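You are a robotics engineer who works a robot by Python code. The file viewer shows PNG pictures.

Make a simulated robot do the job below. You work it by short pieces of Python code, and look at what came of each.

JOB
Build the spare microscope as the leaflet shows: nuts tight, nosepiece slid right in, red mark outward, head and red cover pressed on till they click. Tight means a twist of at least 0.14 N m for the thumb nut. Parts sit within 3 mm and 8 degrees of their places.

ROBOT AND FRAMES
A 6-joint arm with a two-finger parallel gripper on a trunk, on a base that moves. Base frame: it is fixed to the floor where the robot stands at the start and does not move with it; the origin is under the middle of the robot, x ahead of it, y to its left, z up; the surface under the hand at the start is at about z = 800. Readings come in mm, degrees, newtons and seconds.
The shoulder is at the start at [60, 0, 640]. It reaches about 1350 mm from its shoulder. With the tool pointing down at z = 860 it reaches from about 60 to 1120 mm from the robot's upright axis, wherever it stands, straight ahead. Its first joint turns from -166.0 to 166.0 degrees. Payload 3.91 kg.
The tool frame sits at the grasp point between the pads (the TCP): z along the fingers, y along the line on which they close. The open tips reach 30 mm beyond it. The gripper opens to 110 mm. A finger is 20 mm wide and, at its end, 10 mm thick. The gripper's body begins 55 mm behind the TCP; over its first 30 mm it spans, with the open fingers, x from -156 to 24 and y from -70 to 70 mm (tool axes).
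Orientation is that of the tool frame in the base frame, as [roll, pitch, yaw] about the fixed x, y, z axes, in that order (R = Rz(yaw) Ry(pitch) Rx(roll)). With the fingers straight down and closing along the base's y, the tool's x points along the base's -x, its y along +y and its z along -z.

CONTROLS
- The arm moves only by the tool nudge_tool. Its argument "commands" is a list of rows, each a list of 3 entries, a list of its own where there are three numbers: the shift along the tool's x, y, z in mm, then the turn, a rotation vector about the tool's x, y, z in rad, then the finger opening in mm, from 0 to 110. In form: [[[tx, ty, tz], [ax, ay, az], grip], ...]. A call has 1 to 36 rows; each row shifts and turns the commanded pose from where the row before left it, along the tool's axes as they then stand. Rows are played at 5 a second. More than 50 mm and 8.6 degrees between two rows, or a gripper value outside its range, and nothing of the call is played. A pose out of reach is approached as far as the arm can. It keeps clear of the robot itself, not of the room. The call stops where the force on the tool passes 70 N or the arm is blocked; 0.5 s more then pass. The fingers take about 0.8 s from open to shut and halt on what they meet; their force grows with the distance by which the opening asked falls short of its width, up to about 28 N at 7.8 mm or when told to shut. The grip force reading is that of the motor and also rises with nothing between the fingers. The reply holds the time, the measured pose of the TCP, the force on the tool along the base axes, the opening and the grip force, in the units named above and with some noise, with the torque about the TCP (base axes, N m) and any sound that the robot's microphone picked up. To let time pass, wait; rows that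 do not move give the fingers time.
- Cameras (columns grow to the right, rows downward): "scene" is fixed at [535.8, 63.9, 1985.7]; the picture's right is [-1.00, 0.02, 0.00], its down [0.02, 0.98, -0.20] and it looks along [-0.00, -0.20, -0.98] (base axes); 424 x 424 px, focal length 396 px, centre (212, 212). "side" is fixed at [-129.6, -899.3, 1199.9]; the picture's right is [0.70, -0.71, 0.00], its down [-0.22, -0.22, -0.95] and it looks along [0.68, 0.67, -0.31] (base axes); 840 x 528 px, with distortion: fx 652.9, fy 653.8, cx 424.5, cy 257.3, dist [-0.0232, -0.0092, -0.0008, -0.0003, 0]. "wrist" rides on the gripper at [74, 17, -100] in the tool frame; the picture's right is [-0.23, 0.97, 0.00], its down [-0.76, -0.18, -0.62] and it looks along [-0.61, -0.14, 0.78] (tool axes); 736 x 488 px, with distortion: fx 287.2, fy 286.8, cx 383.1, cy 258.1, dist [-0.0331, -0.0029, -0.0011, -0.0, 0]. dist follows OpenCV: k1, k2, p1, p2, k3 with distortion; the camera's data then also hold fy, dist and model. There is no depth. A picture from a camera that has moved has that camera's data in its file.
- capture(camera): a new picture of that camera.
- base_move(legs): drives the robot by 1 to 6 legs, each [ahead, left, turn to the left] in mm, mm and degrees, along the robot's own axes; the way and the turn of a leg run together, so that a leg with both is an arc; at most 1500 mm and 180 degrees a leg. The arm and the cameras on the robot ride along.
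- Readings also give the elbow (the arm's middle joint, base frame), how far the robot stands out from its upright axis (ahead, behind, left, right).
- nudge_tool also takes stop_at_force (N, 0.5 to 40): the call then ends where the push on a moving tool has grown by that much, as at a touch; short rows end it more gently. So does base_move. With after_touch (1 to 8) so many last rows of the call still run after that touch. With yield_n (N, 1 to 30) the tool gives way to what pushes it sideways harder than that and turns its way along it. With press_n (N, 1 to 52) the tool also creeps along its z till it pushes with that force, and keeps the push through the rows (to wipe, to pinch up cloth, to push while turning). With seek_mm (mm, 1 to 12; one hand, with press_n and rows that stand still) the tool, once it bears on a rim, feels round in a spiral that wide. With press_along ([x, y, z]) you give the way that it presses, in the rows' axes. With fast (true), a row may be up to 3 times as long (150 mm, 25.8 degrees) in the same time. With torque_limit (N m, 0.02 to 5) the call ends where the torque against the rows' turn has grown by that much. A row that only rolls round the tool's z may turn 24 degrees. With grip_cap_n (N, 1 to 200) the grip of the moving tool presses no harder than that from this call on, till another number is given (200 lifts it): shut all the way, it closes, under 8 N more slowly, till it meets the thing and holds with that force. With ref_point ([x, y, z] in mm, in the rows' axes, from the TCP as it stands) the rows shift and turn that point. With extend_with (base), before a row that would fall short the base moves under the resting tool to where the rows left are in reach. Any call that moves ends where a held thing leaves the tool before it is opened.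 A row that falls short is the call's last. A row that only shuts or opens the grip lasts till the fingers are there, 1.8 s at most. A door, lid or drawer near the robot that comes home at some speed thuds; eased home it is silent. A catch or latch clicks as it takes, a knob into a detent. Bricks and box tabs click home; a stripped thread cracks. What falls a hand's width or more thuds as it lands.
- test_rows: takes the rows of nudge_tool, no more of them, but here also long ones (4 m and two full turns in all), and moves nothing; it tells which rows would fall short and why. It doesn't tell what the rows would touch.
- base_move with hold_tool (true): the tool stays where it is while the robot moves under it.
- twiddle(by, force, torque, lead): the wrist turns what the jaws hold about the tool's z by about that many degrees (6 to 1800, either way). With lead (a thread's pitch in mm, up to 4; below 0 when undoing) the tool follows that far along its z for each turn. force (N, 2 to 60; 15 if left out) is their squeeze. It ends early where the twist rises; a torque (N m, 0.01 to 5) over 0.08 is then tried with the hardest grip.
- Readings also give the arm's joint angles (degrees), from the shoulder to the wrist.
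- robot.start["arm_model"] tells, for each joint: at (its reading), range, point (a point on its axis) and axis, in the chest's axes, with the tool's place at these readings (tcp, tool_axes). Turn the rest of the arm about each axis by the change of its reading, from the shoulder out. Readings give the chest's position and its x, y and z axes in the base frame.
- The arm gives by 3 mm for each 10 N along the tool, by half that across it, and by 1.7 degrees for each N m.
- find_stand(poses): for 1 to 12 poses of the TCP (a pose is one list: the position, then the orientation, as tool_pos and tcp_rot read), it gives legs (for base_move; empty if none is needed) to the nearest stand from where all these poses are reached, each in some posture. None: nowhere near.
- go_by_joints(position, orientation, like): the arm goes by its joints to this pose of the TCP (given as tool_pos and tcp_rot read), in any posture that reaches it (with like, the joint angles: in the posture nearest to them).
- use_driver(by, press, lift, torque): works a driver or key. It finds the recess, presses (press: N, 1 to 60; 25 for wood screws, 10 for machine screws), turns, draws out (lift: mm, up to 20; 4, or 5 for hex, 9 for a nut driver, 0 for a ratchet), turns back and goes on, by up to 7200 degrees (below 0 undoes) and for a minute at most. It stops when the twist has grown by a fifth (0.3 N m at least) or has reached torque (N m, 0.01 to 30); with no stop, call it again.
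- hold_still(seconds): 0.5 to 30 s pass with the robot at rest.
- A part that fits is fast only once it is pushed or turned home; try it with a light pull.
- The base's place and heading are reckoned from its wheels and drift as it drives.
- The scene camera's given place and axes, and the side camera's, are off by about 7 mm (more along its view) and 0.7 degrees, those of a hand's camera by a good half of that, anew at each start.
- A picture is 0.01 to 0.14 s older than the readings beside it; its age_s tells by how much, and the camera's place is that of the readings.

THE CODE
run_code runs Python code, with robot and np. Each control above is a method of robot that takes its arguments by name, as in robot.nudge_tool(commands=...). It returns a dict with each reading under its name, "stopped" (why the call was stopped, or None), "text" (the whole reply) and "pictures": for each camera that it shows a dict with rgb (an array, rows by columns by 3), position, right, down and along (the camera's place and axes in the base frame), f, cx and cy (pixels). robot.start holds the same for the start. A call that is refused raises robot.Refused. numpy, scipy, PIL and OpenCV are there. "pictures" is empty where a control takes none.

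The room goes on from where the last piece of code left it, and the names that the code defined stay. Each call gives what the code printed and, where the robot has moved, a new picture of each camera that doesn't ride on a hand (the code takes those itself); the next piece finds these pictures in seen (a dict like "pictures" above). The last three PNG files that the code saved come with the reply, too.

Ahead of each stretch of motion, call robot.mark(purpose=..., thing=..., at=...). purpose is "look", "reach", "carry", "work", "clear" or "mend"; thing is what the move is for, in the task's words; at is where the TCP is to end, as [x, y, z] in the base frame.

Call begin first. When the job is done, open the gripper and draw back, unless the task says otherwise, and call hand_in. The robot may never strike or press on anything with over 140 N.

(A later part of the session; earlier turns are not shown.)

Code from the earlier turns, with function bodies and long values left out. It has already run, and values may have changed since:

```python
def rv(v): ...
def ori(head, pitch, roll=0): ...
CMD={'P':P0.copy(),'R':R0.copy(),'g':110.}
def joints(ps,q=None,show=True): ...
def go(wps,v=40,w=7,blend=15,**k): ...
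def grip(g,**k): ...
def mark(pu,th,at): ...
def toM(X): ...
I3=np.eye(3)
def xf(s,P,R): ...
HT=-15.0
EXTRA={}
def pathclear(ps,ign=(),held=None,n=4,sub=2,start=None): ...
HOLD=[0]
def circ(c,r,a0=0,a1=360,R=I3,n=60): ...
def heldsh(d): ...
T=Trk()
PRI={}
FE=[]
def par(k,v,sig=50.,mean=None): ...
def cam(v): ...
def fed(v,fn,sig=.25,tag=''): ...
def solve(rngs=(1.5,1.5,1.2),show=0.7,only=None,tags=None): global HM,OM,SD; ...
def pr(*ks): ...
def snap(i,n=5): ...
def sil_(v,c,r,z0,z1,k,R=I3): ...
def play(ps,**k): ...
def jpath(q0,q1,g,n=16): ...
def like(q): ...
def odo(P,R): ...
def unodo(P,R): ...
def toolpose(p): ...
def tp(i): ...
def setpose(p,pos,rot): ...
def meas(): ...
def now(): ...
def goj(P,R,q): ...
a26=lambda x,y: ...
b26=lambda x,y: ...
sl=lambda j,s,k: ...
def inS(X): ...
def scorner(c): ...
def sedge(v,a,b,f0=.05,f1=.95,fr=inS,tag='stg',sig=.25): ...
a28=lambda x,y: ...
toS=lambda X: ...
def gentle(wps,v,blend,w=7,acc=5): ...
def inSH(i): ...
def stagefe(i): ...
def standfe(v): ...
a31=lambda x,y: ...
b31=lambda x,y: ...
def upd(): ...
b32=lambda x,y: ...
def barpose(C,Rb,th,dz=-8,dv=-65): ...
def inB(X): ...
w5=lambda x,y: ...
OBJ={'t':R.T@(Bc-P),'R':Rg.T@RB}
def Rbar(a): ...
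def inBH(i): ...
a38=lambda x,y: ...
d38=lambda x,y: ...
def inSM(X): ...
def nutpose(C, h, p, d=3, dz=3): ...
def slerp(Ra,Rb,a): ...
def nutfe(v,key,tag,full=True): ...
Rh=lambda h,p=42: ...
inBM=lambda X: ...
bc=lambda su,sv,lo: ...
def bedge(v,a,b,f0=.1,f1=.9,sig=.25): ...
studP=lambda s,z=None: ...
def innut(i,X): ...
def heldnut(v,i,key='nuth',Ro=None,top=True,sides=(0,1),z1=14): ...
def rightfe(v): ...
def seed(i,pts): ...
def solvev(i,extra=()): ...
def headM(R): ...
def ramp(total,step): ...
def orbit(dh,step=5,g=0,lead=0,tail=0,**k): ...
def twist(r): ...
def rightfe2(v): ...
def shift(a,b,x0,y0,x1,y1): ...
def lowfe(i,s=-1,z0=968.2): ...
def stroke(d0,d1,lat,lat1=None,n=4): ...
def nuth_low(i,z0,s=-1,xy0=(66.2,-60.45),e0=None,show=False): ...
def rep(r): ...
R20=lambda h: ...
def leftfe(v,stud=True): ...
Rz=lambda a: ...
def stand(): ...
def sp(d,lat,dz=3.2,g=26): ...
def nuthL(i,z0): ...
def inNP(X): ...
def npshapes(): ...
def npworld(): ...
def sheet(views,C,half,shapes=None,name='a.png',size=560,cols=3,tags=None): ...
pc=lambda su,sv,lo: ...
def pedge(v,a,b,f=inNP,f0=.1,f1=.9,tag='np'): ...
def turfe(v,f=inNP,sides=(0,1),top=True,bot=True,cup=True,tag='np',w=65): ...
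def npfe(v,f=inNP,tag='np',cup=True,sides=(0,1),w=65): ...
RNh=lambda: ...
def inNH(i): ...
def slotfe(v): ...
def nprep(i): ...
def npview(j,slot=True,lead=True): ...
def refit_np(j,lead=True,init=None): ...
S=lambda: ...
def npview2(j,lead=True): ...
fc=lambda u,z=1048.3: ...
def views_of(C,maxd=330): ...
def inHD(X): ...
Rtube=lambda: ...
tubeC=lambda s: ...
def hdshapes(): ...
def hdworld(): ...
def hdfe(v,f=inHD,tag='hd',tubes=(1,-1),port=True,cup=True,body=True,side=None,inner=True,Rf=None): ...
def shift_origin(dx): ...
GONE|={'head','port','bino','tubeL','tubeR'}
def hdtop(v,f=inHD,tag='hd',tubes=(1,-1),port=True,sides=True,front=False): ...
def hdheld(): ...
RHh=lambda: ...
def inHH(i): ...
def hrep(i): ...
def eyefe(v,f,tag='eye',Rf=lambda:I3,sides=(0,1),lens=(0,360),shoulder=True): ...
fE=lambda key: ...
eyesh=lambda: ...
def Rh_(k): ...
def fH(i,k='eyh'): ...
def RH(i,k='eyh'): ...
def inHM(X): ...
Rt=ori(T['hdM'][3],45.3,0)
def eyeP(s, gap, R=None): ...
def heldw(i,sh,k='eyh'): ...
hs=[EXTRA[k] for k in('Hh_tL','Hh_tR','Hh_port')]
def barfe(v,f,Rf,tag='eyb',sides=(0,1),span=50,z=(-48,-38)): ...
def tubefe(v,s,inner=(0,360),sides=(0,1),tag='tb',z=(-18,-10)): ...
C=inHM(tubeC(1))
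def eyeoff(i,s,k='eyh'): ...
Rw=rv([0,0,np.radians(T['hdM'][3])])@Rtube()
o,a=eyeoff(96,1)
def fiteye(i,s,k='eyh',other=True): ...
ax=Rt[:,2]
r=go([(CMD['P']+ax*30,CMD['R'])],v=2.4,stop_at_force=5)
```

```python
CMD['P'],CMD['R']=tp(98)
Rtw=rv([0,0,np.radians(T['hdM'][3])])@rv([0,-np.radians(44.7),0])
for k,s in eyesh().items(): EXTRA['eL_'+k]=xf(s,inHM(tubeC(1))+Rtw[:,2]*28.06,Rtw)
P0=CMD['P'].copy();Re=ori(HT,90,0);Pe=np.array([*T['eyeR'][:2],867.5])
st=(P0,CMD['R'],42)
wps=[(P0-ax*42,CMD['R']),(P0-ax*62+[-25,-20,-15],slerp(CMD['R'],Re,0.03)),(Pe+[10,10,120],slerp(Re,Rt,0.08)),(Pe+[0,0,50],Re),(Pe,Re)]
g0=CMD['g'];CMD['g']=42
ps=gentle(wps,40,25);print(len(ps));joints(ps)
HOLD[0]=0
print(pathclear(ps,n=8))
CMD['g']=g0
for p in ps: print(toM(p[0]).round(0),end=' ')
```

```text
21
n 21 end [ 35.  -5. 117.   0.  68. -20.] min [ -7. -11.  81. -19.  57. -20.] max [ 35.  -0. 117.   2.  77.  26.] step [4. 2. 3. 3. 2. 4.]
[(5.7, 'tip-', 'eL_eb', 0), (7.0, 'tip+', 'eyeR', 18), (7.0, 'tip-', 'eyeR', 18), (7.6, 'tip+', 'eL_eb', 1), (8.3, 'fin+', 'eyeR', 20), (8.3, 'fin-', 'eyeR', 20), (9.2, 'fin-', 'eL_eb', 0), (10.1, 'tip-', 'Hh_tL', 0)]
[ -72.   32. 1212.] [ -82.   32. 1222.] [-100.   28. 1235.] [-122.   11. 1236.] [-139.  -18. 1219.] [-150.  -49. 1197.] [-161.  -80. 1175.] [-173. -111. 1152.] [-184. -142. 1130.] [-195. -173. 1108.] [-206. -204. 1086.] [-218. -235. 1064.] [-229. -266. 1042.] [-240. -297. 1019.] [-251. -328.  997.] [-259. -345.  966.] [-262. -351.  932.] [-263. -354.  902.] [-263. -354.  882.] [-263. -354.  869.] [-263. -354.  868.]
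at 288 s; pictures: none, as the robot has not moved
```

```python
mark('clear','eyepiece',P0-ax*42)
grip(42)
mark('reach','eyepiece',Pe)
r=play(ps)
snap(99,6)
sh=[xf(s,T['eyeR'],I3) for s in eyesh().values()]
sheet(['W99','D99'],T['eyeR']-[0,0,20],50,sh,'a.png',size=800,cols=2)
sheet(['D99','S99'],C,50,[EXTRA['eL_eb']],'b.png',size=800,cols=2)
```

```text
t 288.9 pos [674.1, -350.9, 1205.5] rot [-179.6, 44.7, 164.6] F [0.9, 0.2, -1.1] M [0.0, 0.0, -0.01] open 41.8 gf 0.0
    ['mean force: [-0.43, -0.51, 0.23]']
    err [-0.16 -0.51 -1.41] [0.02 0.06 0.02]
t 294.2 pos [383.7, -669.2, 865.6] rot [179.8, 0.1, 165.3] F [-0.1, -0.8, -0.1] M [0.02, 0.02, -0.02] open 41.8 gf 0.0
    err [ 2.91 -0.63 -1.5 ] [ 0.17 -0.15  0.07]
at 294 s; pictures: scene, side, a.png, b.png
```

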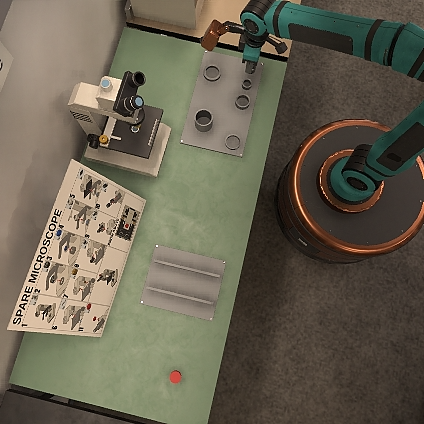

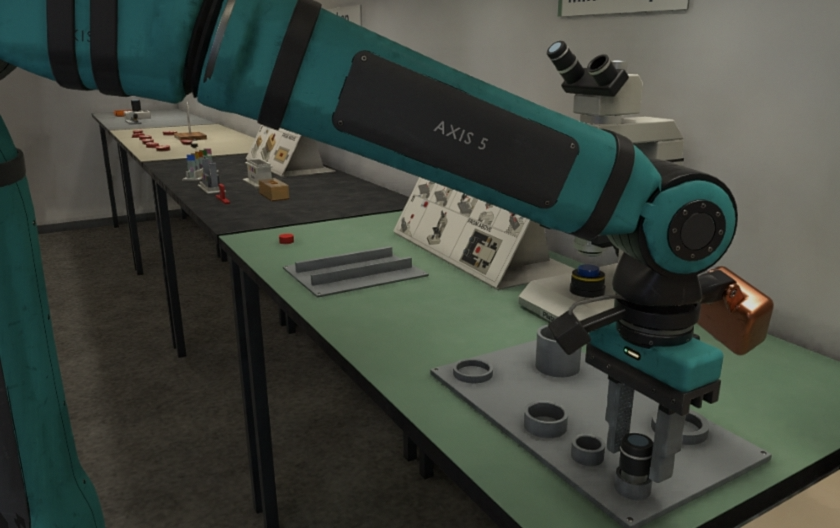

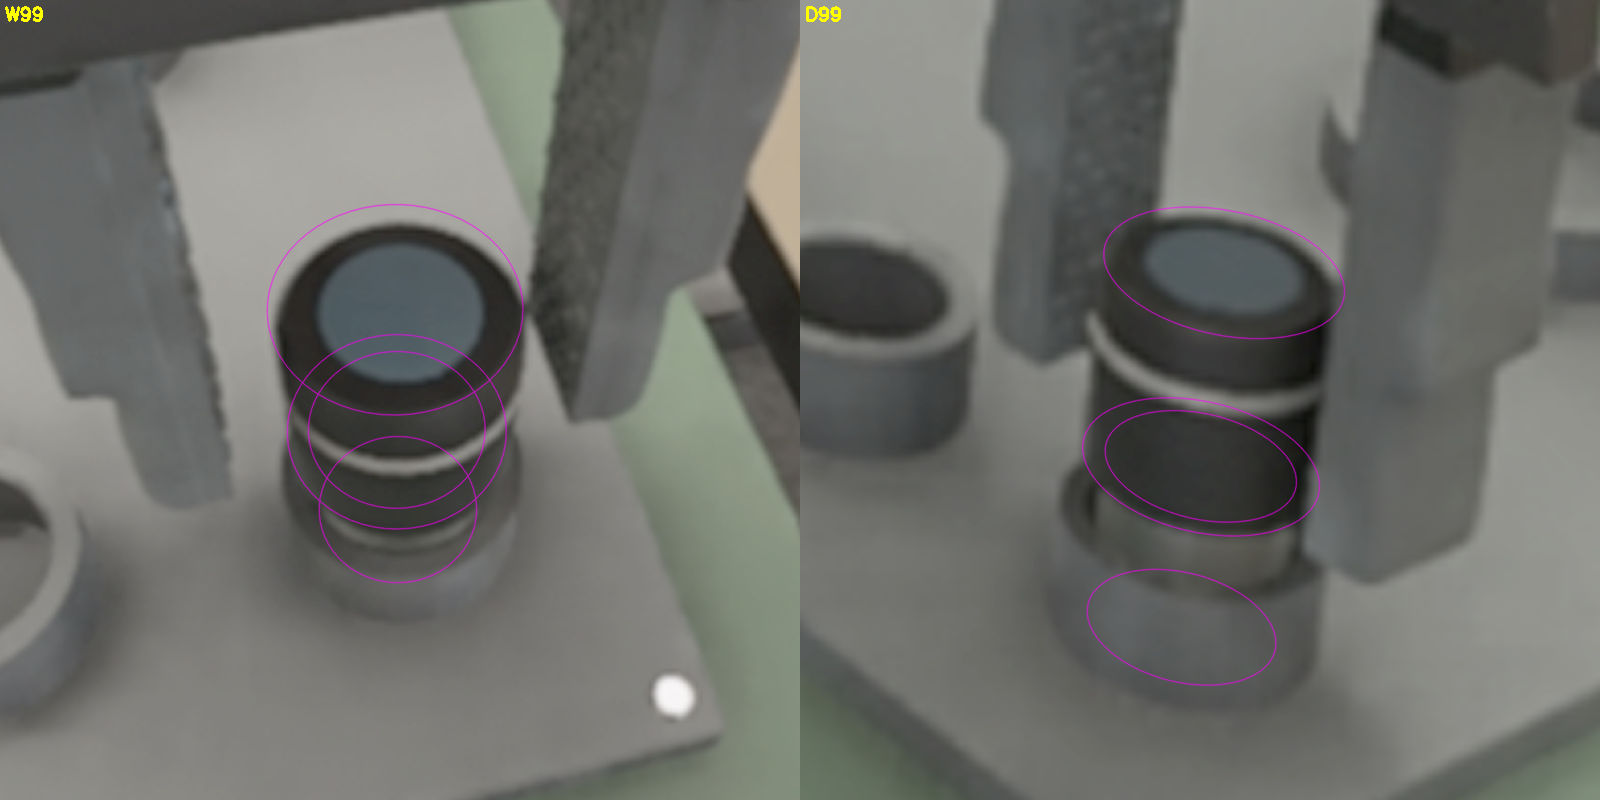

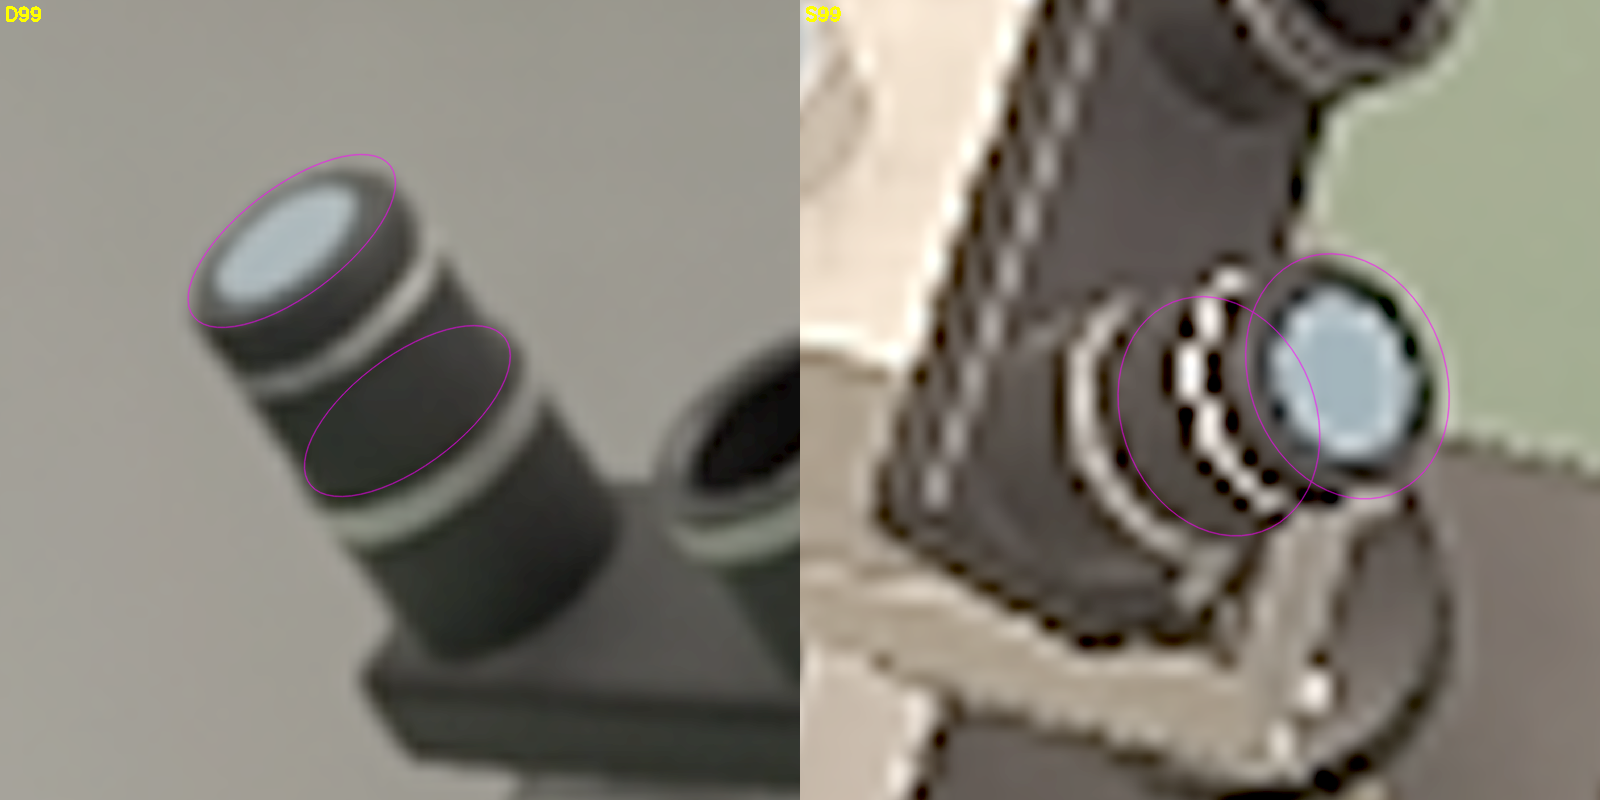

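```python
tp(99);T['e99'][:]=T['e95']
eyefe('W99',fE('eyeR'),'eye')
keep=list(FE);FE[:]=[F for F in FE if F['v']=='W99'];solve((3,2,1.5,1.2),only=['e99']);FE[:]=keep
pr('e99')
P,R=tp(99);print(R.T@(T['eyeR']-P),P-Pe)
sheet(['W99'],T['eyeR']-[0,0,20],50,None,'a.png',size=700,cols=1,tags='ey')
```

```text
[('W99', 'eye', 0.8)]
e99 [ 1.22 -0.01 -0.09 -0.02  0.02 -0.  ] +- [0.14 0.08 0.27 0.12 0.12 0.12]
[ 3.96 -0.76  4.96] [ 4.01 -0.3  -1.76]
at 294 s; pictures: a.png
```

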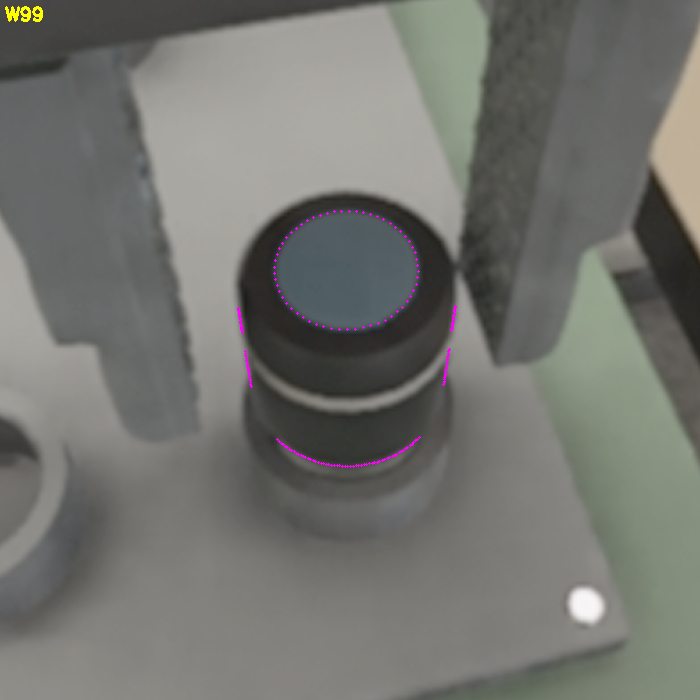

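```python
CMD['P'],CMD['R']=tp(99)
Pg=Pe+[0.3,0,-0.5]
r=play([((CMD['P']+Pg)/2,Re,42),(Pg,Re,42),(Pg,Re,0)])
HOLD[0]=28;GONE.add('eyeR')
snap(100,6)
tp(100);T['e100'][:]=T['e99'];PRI['e100']=(T['e99'].copy(),PRI['e100'][1])
P,R=tp(100)
par('eyh2',[*(R.T@(T['eyeR']-P)),-0.3,0],[2,2,1,.6,1])
eyefe('W100',fH(100,'eyh2'),'eyh',RH(100,'eyh2'),sides=())
keep=list(FE);FE[:]=[F for F in FE if F['v']=='W100'];solve((3,2,1.5,1.2),only=['eyh2']);FE[:]=keep
pr('eyh2')
sheet(['W100'],T['eyeR']-[0,0,20],50,None,'a.png',size=700,cols=1,tags='ey')
OBJ['t']=T['eyh2'][:3].copy()
P0=CMD['P'].copy()
Pa=eyeP(-1,7)+[1.5,-0.4,0.8]
wps=[(P0+[0,0,45],CMD['R']),(P0+[10,10,110],slerp(CMD['R'],Rt,0.1)),(eyeP(-1,60)+[-25,-20,-20],Rt),(eyeP(-1,40),Rt),(Pa,Rt)]
ps=gentle(wps,36,25)
print(len(ps));joints(ps)
print(pathclear(ps,held=heldsh(eyesh()),n=8),P-CMD['P'])
```

```text
t 295.7 pos [379.4, -670.1, 866.3] rot [179.8, -0.1, 165.4] F [0.4, -0.3, 0.5] M [-0.01, -0.02, -0.01] open 27.6 gf 21.9
    err [-1.7  -1.52 -0.3 ] [0.22 0.05 0.17]
[]
eyh2 [-0.7  -0.17  6.04 -0.25 -0.31] +- [0.31 0.1  0.46 0.43 0.37]
21
n 21 end [ -1.  -3.  84. -14.  57.  20.] min [ -1. -12.  83. -14.  57. -20.] max [ 34.  -3. 117.   3.  75.  20.] step [3. 2. 3. 3. 2. 4.]
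[(3.0, 'ebar', 'tray', 0), (7.7, 'ebar', 'Hh_tR', 20), (10.6, 'ebar', 'table', 0)] [-1.05 -0.93 -0.33]
at 296 s; pictures: scene, side, a.png
```

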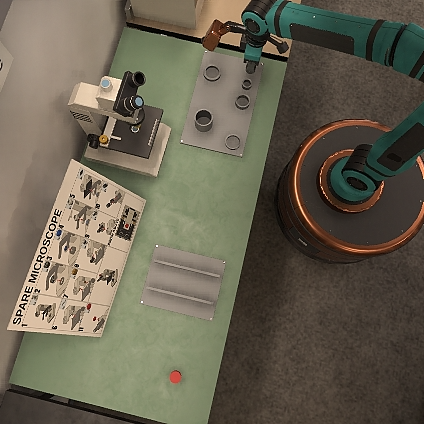

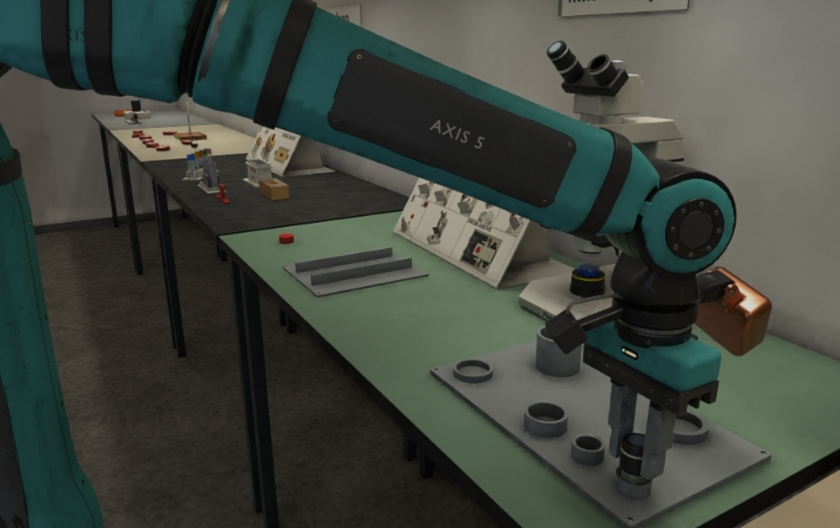

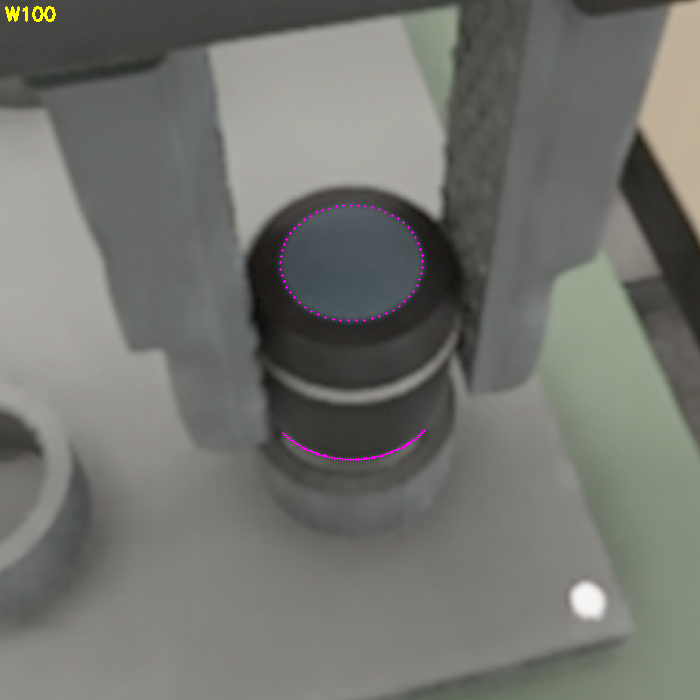

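```python
mark('carry','eyepiece',eyeP(-1,-24))
r=play(ps)
snap(101,6)
C=inHM(tubeC(-1))
tp(101);T['e101'][:]=T['e96']
sheet(['W101','D101','S101'],C,70,heldw(101,eyesh(),'eyh2')+hs+[EXTRA['eL_eb']],'a.png')
```

```text
t 301.2 pos [634.3, -405.7, 1226.3] rot [179.9, 44.4, 164.4] F [-0.3, -1.2, -0.1] M [-0.01, 0.03, 0.0] open 27.6 gf 22.3
    err [-2.37  0.92 -2.42] [0.15 0.27 0.13]
at 301 s; pictures: scene, side, a.png
```

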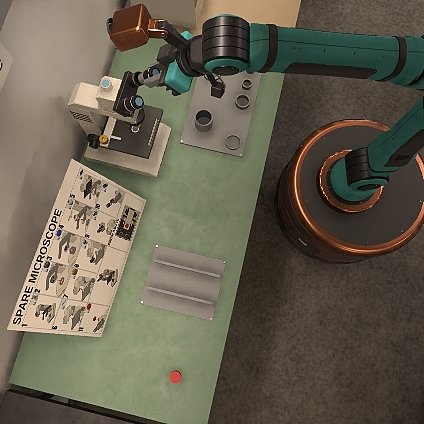

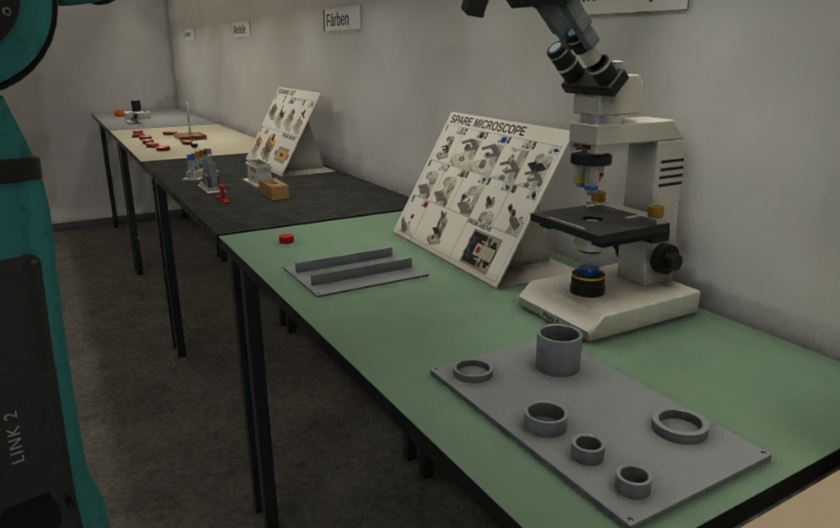

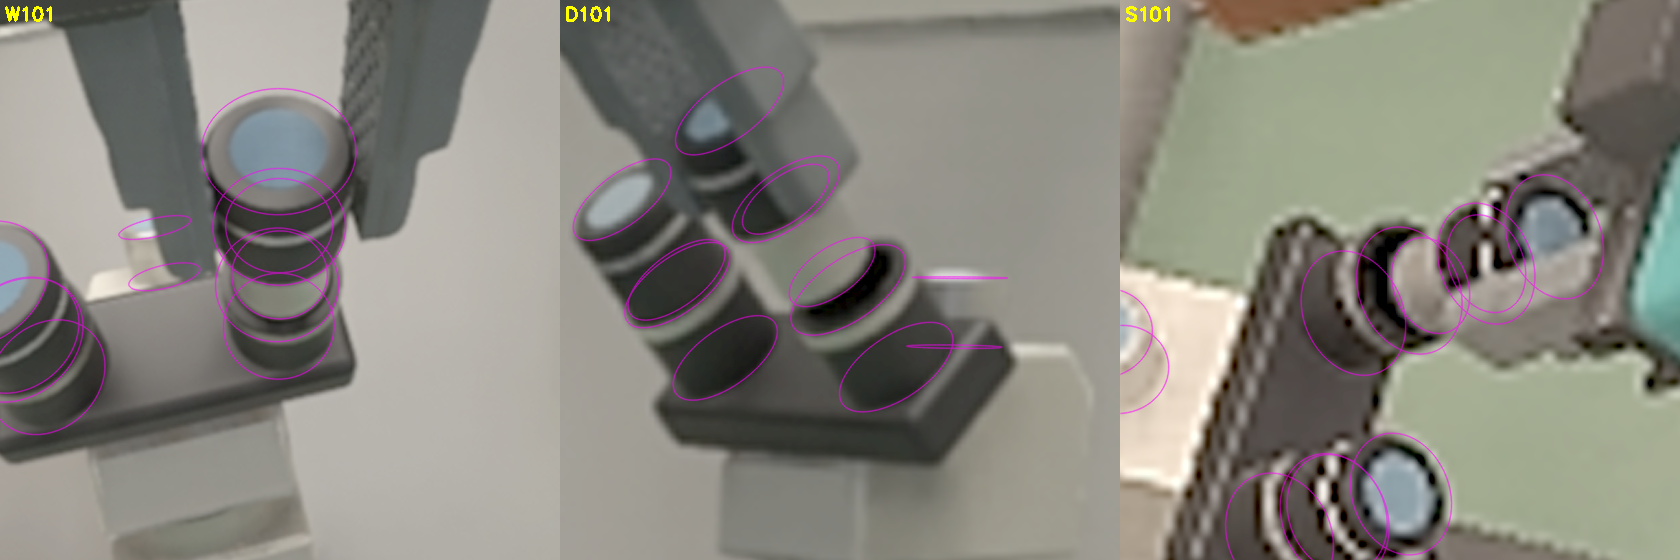

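```python
fiteye(101,-1,'eyh2',other=False)
FE[:]=[F for F in FE if not(F['v']=='D101' and F['tag']=='tb')]
tubefe('W101',1,None)
solvev(101,['eyh2'])
print(eyeoff(101,-1,'eyh2'))
sheet(['W101','D101'],inHM(tubeC(-0.3)),60,None,'a.png',size=900,cols=2,tags=('ey','tb'))
```

```text
[('W101', 'tb', 0.8)]
e101 [ 0.76 -0.41 -1.26  0.04 -0.03 -0.06] +- [0.32 0.13 0.21 0.12 0.12 0.12]
eyh2 [-0.74 -0.29  5.79 -0.3   0.24] +- [0.21 0.09 0.31 0.25 0.21]
(array([-2.8 ,  0.73,  6.19]), array([-0.32, -0.48]))
at 301 s; pictures: a.png
```

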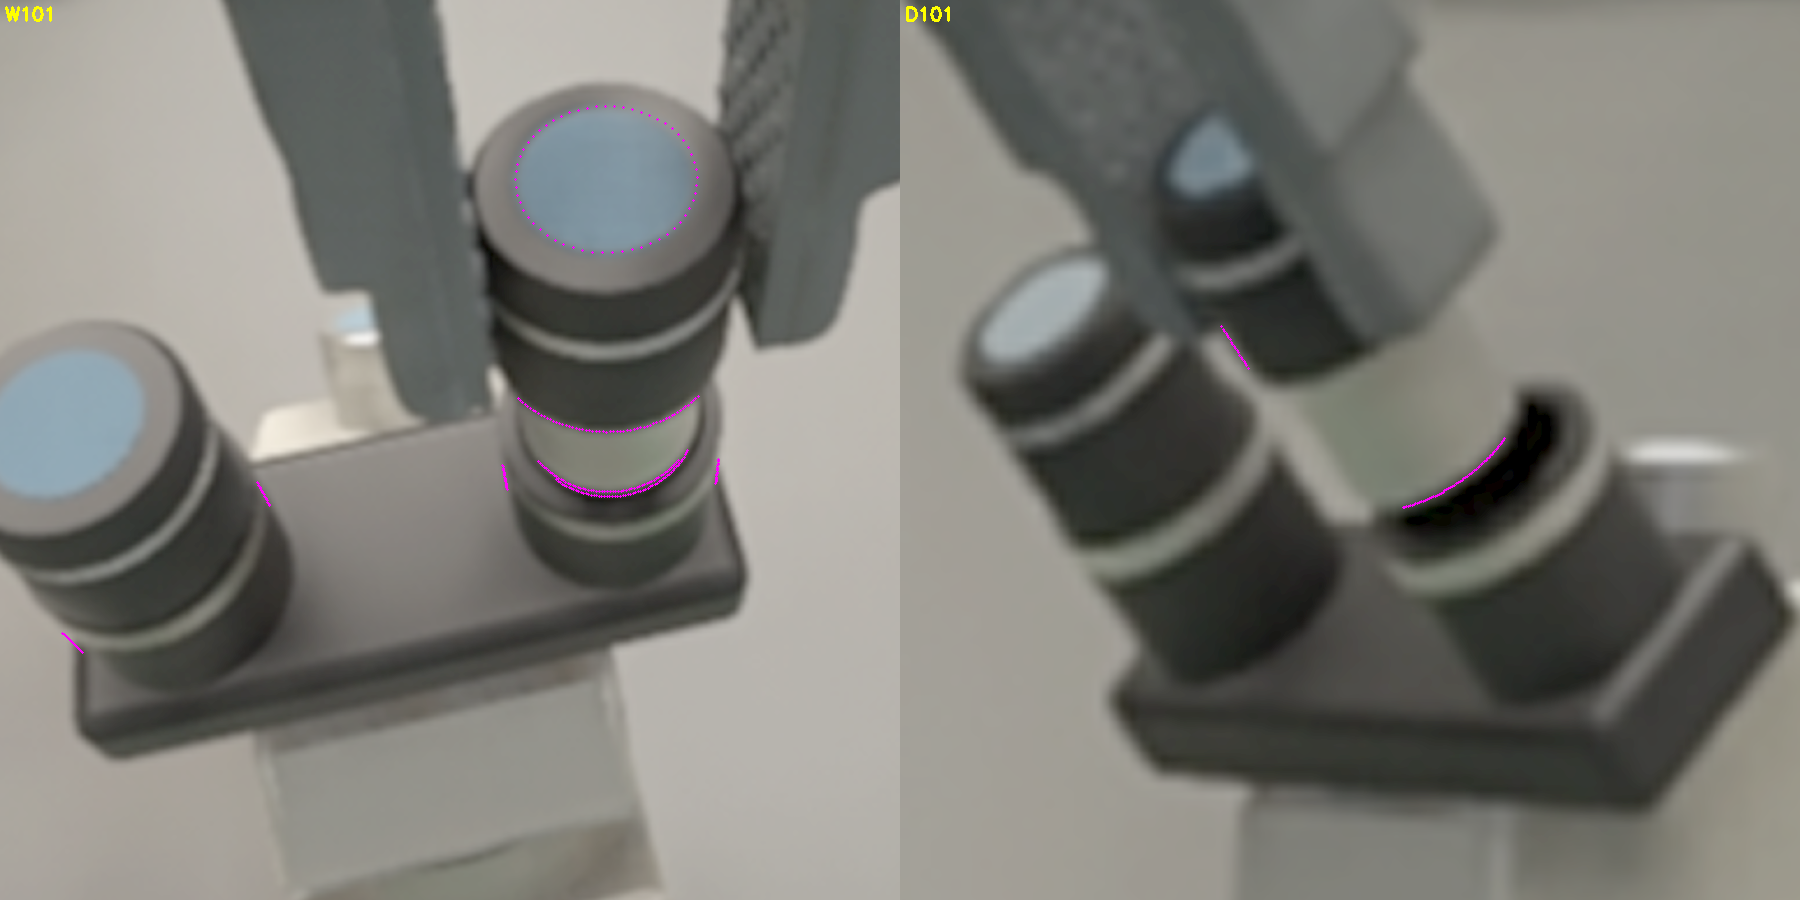

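```python
o,a=eyeoff(101,-1,'eyh2')
CMD['P'],CMD['R']=tp(101)
r=go([(CMD['P']+Rw@(np.array([0,0,1.8])-o),CMD['R'])],v=4)
snap(102,6)
tp(102);T['e102'][:]=T['e101']
fiteye(102,-1,'eyh2',other=False)
FE[:]=[F for F in FE if not(F['v']=='D102' and F['tag']=='tb')]
tubefe('W102',1,None)
solvev(102)
print(eyeoff(102,-1,'eyh2'))
sheet(['W102','D102'],inHM(tubeC(-0.3)),60,None,'a.png',size=900,cols=2,tags=('ey','tb'))
```

```text
t 302.1 pos [639.6, -407.9, 1226.5] rot [179.9, 44.4, 164.4] F [0.5, 0.2, -0.3] M [0.0, 0.0, -0.02] open 27.6 gf 22.0
    err [ 0.1  -0.15  2.49] [-0.02  0.01 -0.01]
[('W102', 'tb', 0.8)]
e102 [ 0.85  0.27 -0.78 -0.02 -0.04 -0.  ] +- [0.23 0.11 0.15 0.12 0.12 0.11]
(array([2.12, 0.4 , 2.79]), array([-0.38, -0.5 ]))
at 302 s; pictures: scene, side, a.png
```

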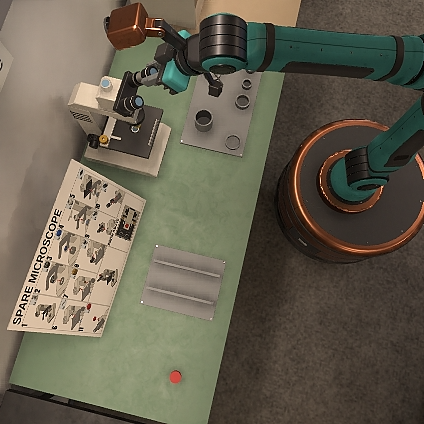

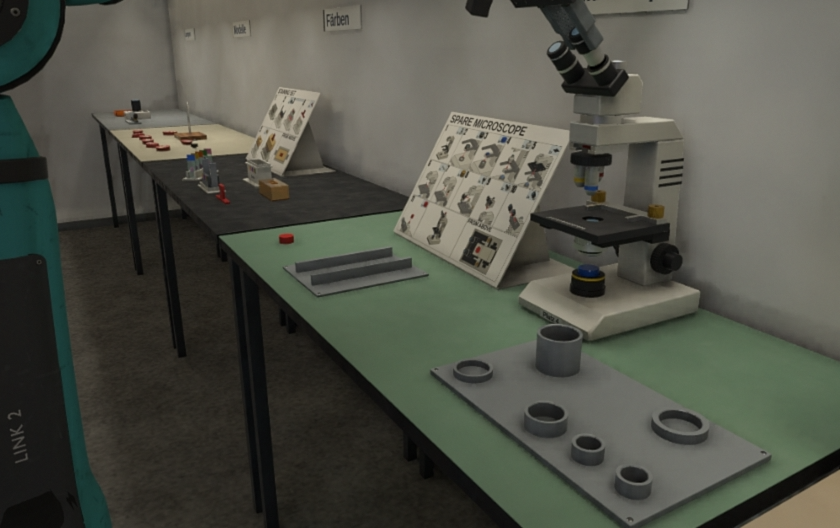

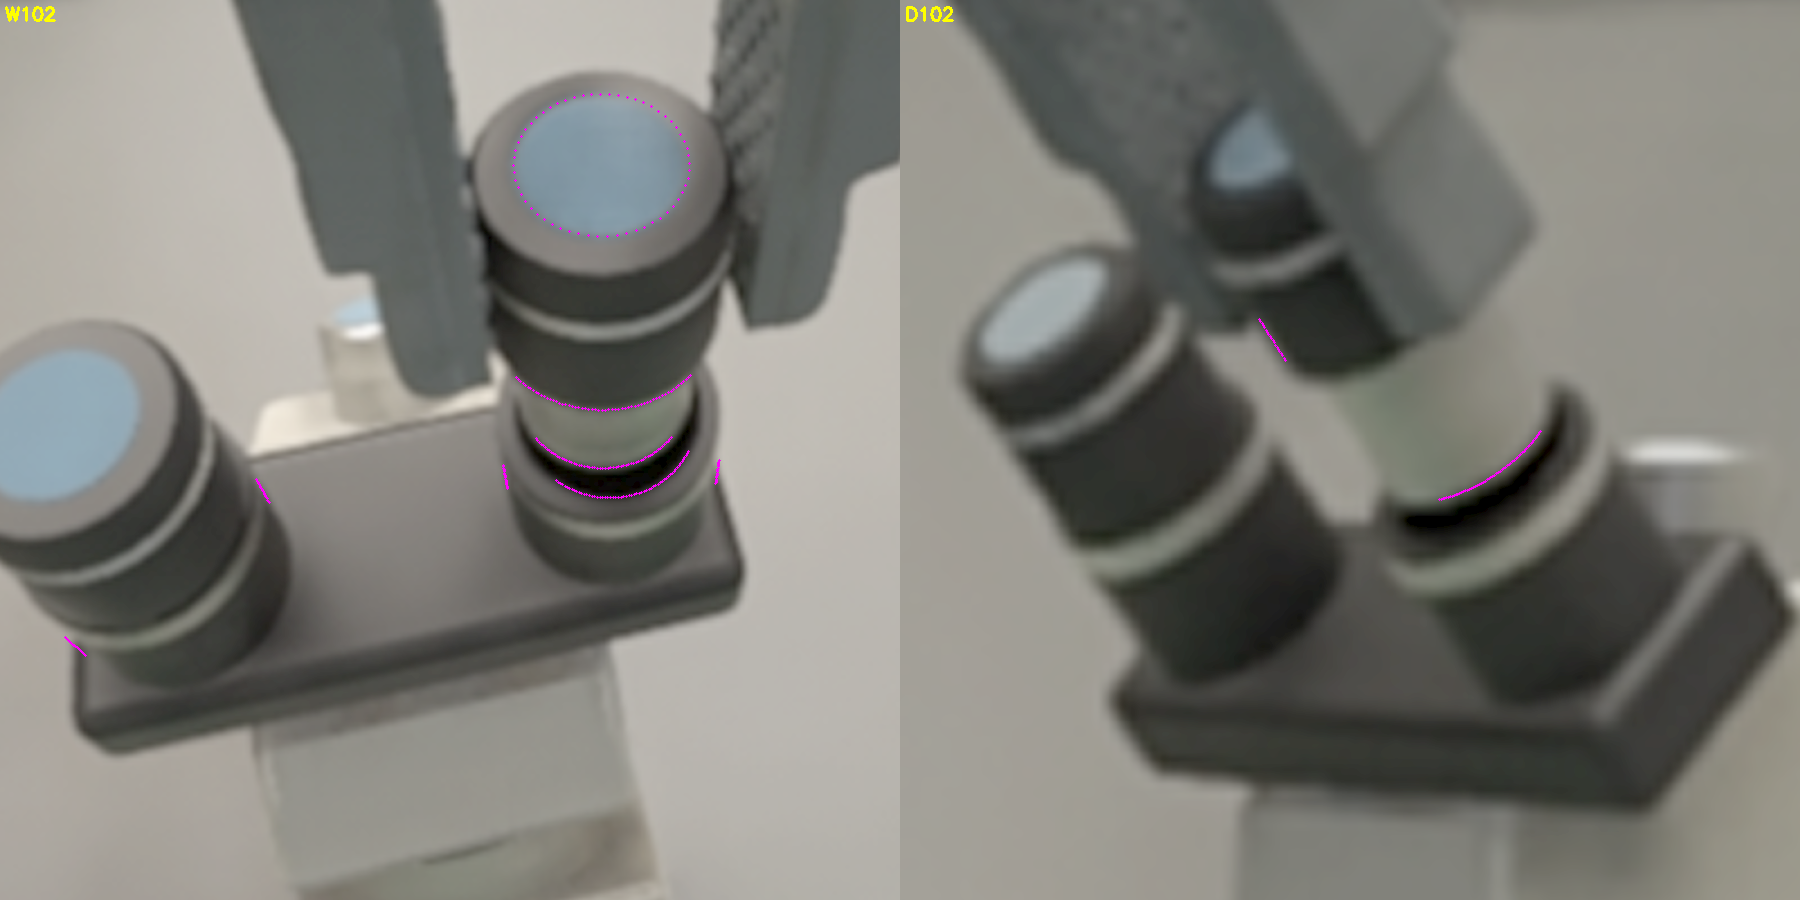

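```python
CMD['P'],CMD['R']=tp(102)
P1=CMD['P']+Rw@np.array([-1.5,-0.4,-1.0])
mark('work','eyepiece',P1+ax*25)
r=go([(P1,CMD['R']),(P1+ax*28.5,CMD['R'])],v=2.4,blend=1,stop_at_force=5)
snap(103,6)
tp(103);T['e103'][:]=T['e102']
print(eyeoff(103,-1,'eyh2'), Rw.T@np.array(r['ft_force']))
sheet(['W103','D103'],C,35,[],'b.png',size=900,cols=2)
print(shift(D42,D103,640,120,690,180))
```

```text
t 303.9 pos [641.6, -408.9, 1220.2] rot [179.9, 44.4, 164.5] F [0.7, 0.3, -0.5] M [0.02, -0.01, 0.03] open 27.6 gf 21.3
    ["stopped in row 6: the force on the tool changed by as much as was asked; the commanded pose now lies on the row's line, as far along as the tool got"]
    err [-17.58   4.48  16.08] [0.01 0.07 0.04]
(array([-0.71,  0.42, -3.16]), array([-0.42, -0.62])) [ 0.08  0.48 -0.77]
(array([0.14, 0.05], dtype=float32), 0.994)
at 304 s; pictures: scene, side, b.png
```

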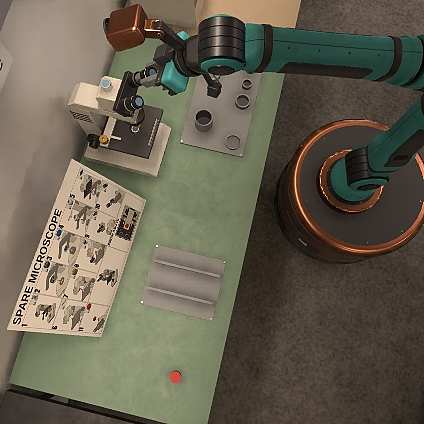

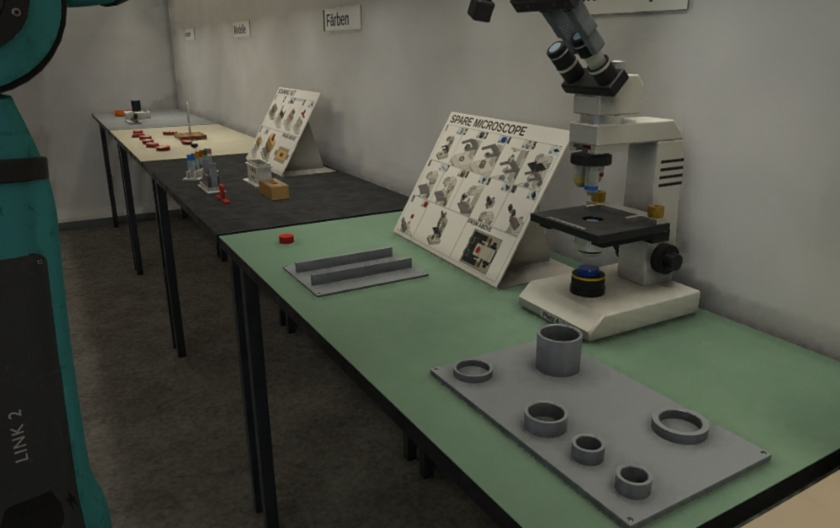

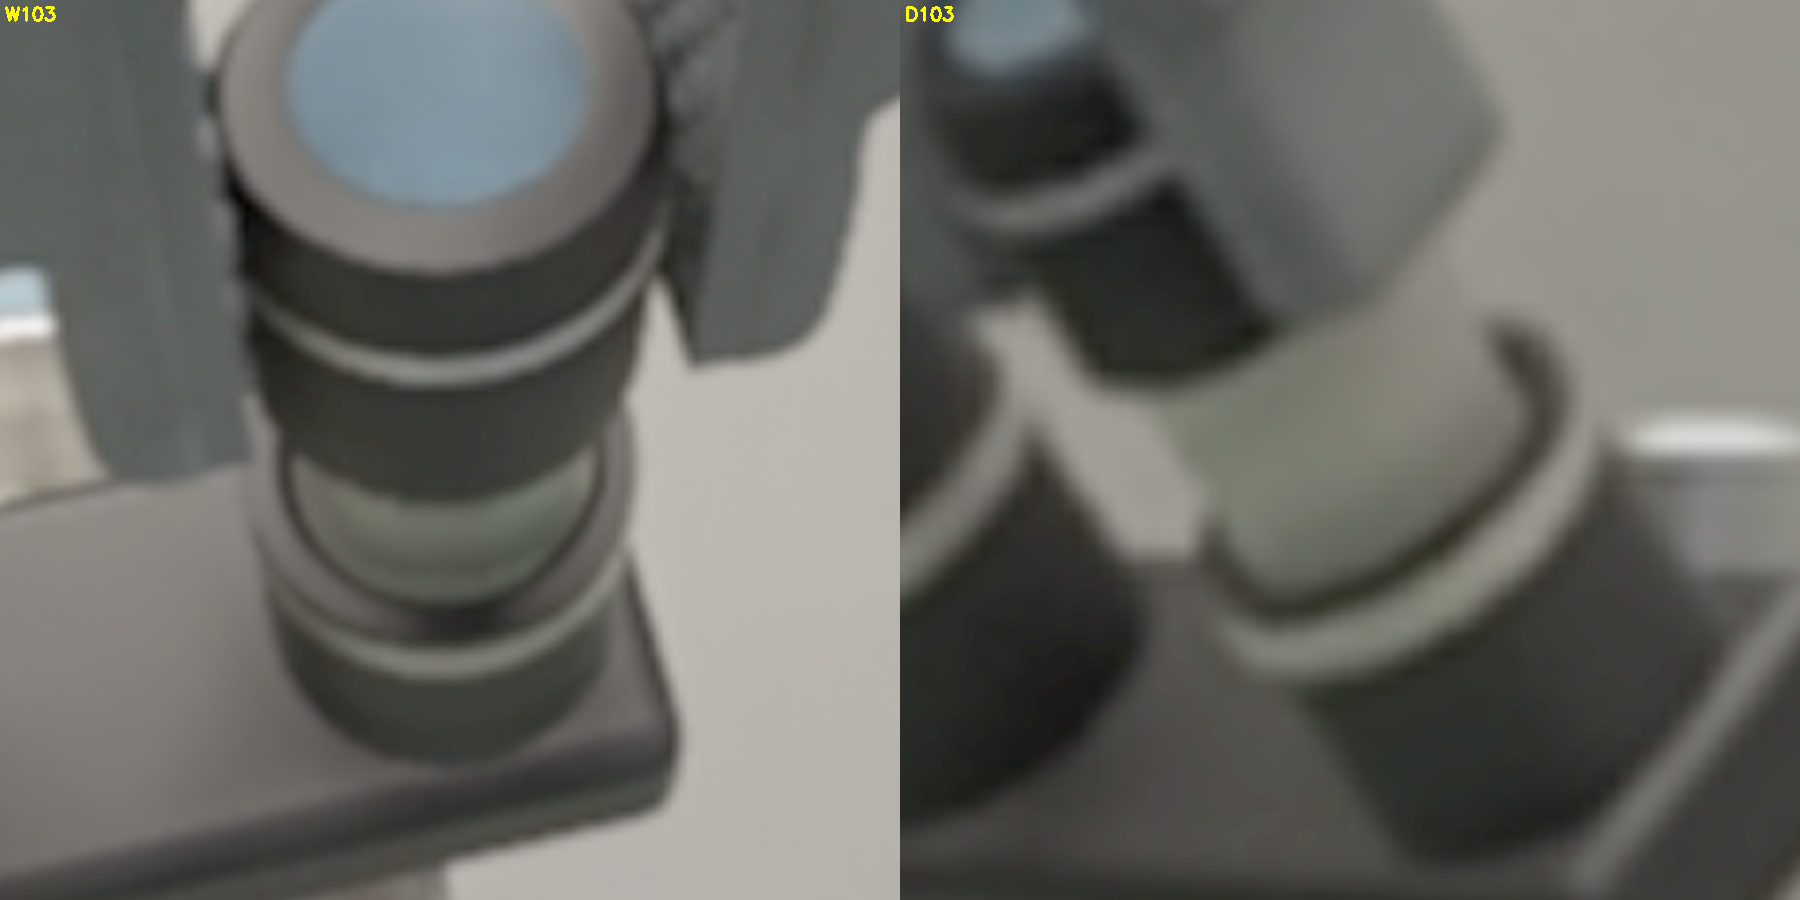

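```python
print(shift(W102,W103,360,220,405,258))
CMD['P'],CMD['R']=tp(103)
r=go([(CMD['P']+ax*24+Rw[:,0]*0.3,CMD['R'])],v=2.4,stop_at_force=6)
snap(104,6)
tp(104);T['e104'][:]=T['e102']
print(eyeoff(104,-1,'eyh2'), Rw.T@np.array(r['ft_force']))
sheet(['W104','D104'],C,35,[],'b.png',size=900,cols=2)
print(shift(D42,D104,640,120,690,180),shift(W102,W104,360,220,405,258))
```

```text
(array([0.01, 0.  ], dtype=float32), 0.999)
t 307.0 pos [654.6, -412.2, 1205.7] rot [-180.0, 44.7, 164.4] F [-0.8, 0.2, 1.3] M [0.0, -0.04, -0.03] open 27.6 gf 21.7
    ["stopped in row 12: the force on the tool changed by as much as was asked; the commanded pose now lies on the row's line, as far along as the tool got"]
    err [-4.19  0.7   2.69] [-0.21 -0.14 -0.21]
(array([ -0.56,   0.71, -22.88]), array([-0.61, -0.4 ])) [ 0.31 -0.03  1.51]
(array([0.15, 0.04], dtype=float32), 0.994) (array([ 0.15, -0.24], dtype=float32), 0.922)
at 307 s; pictures: scene, side, b.png
```

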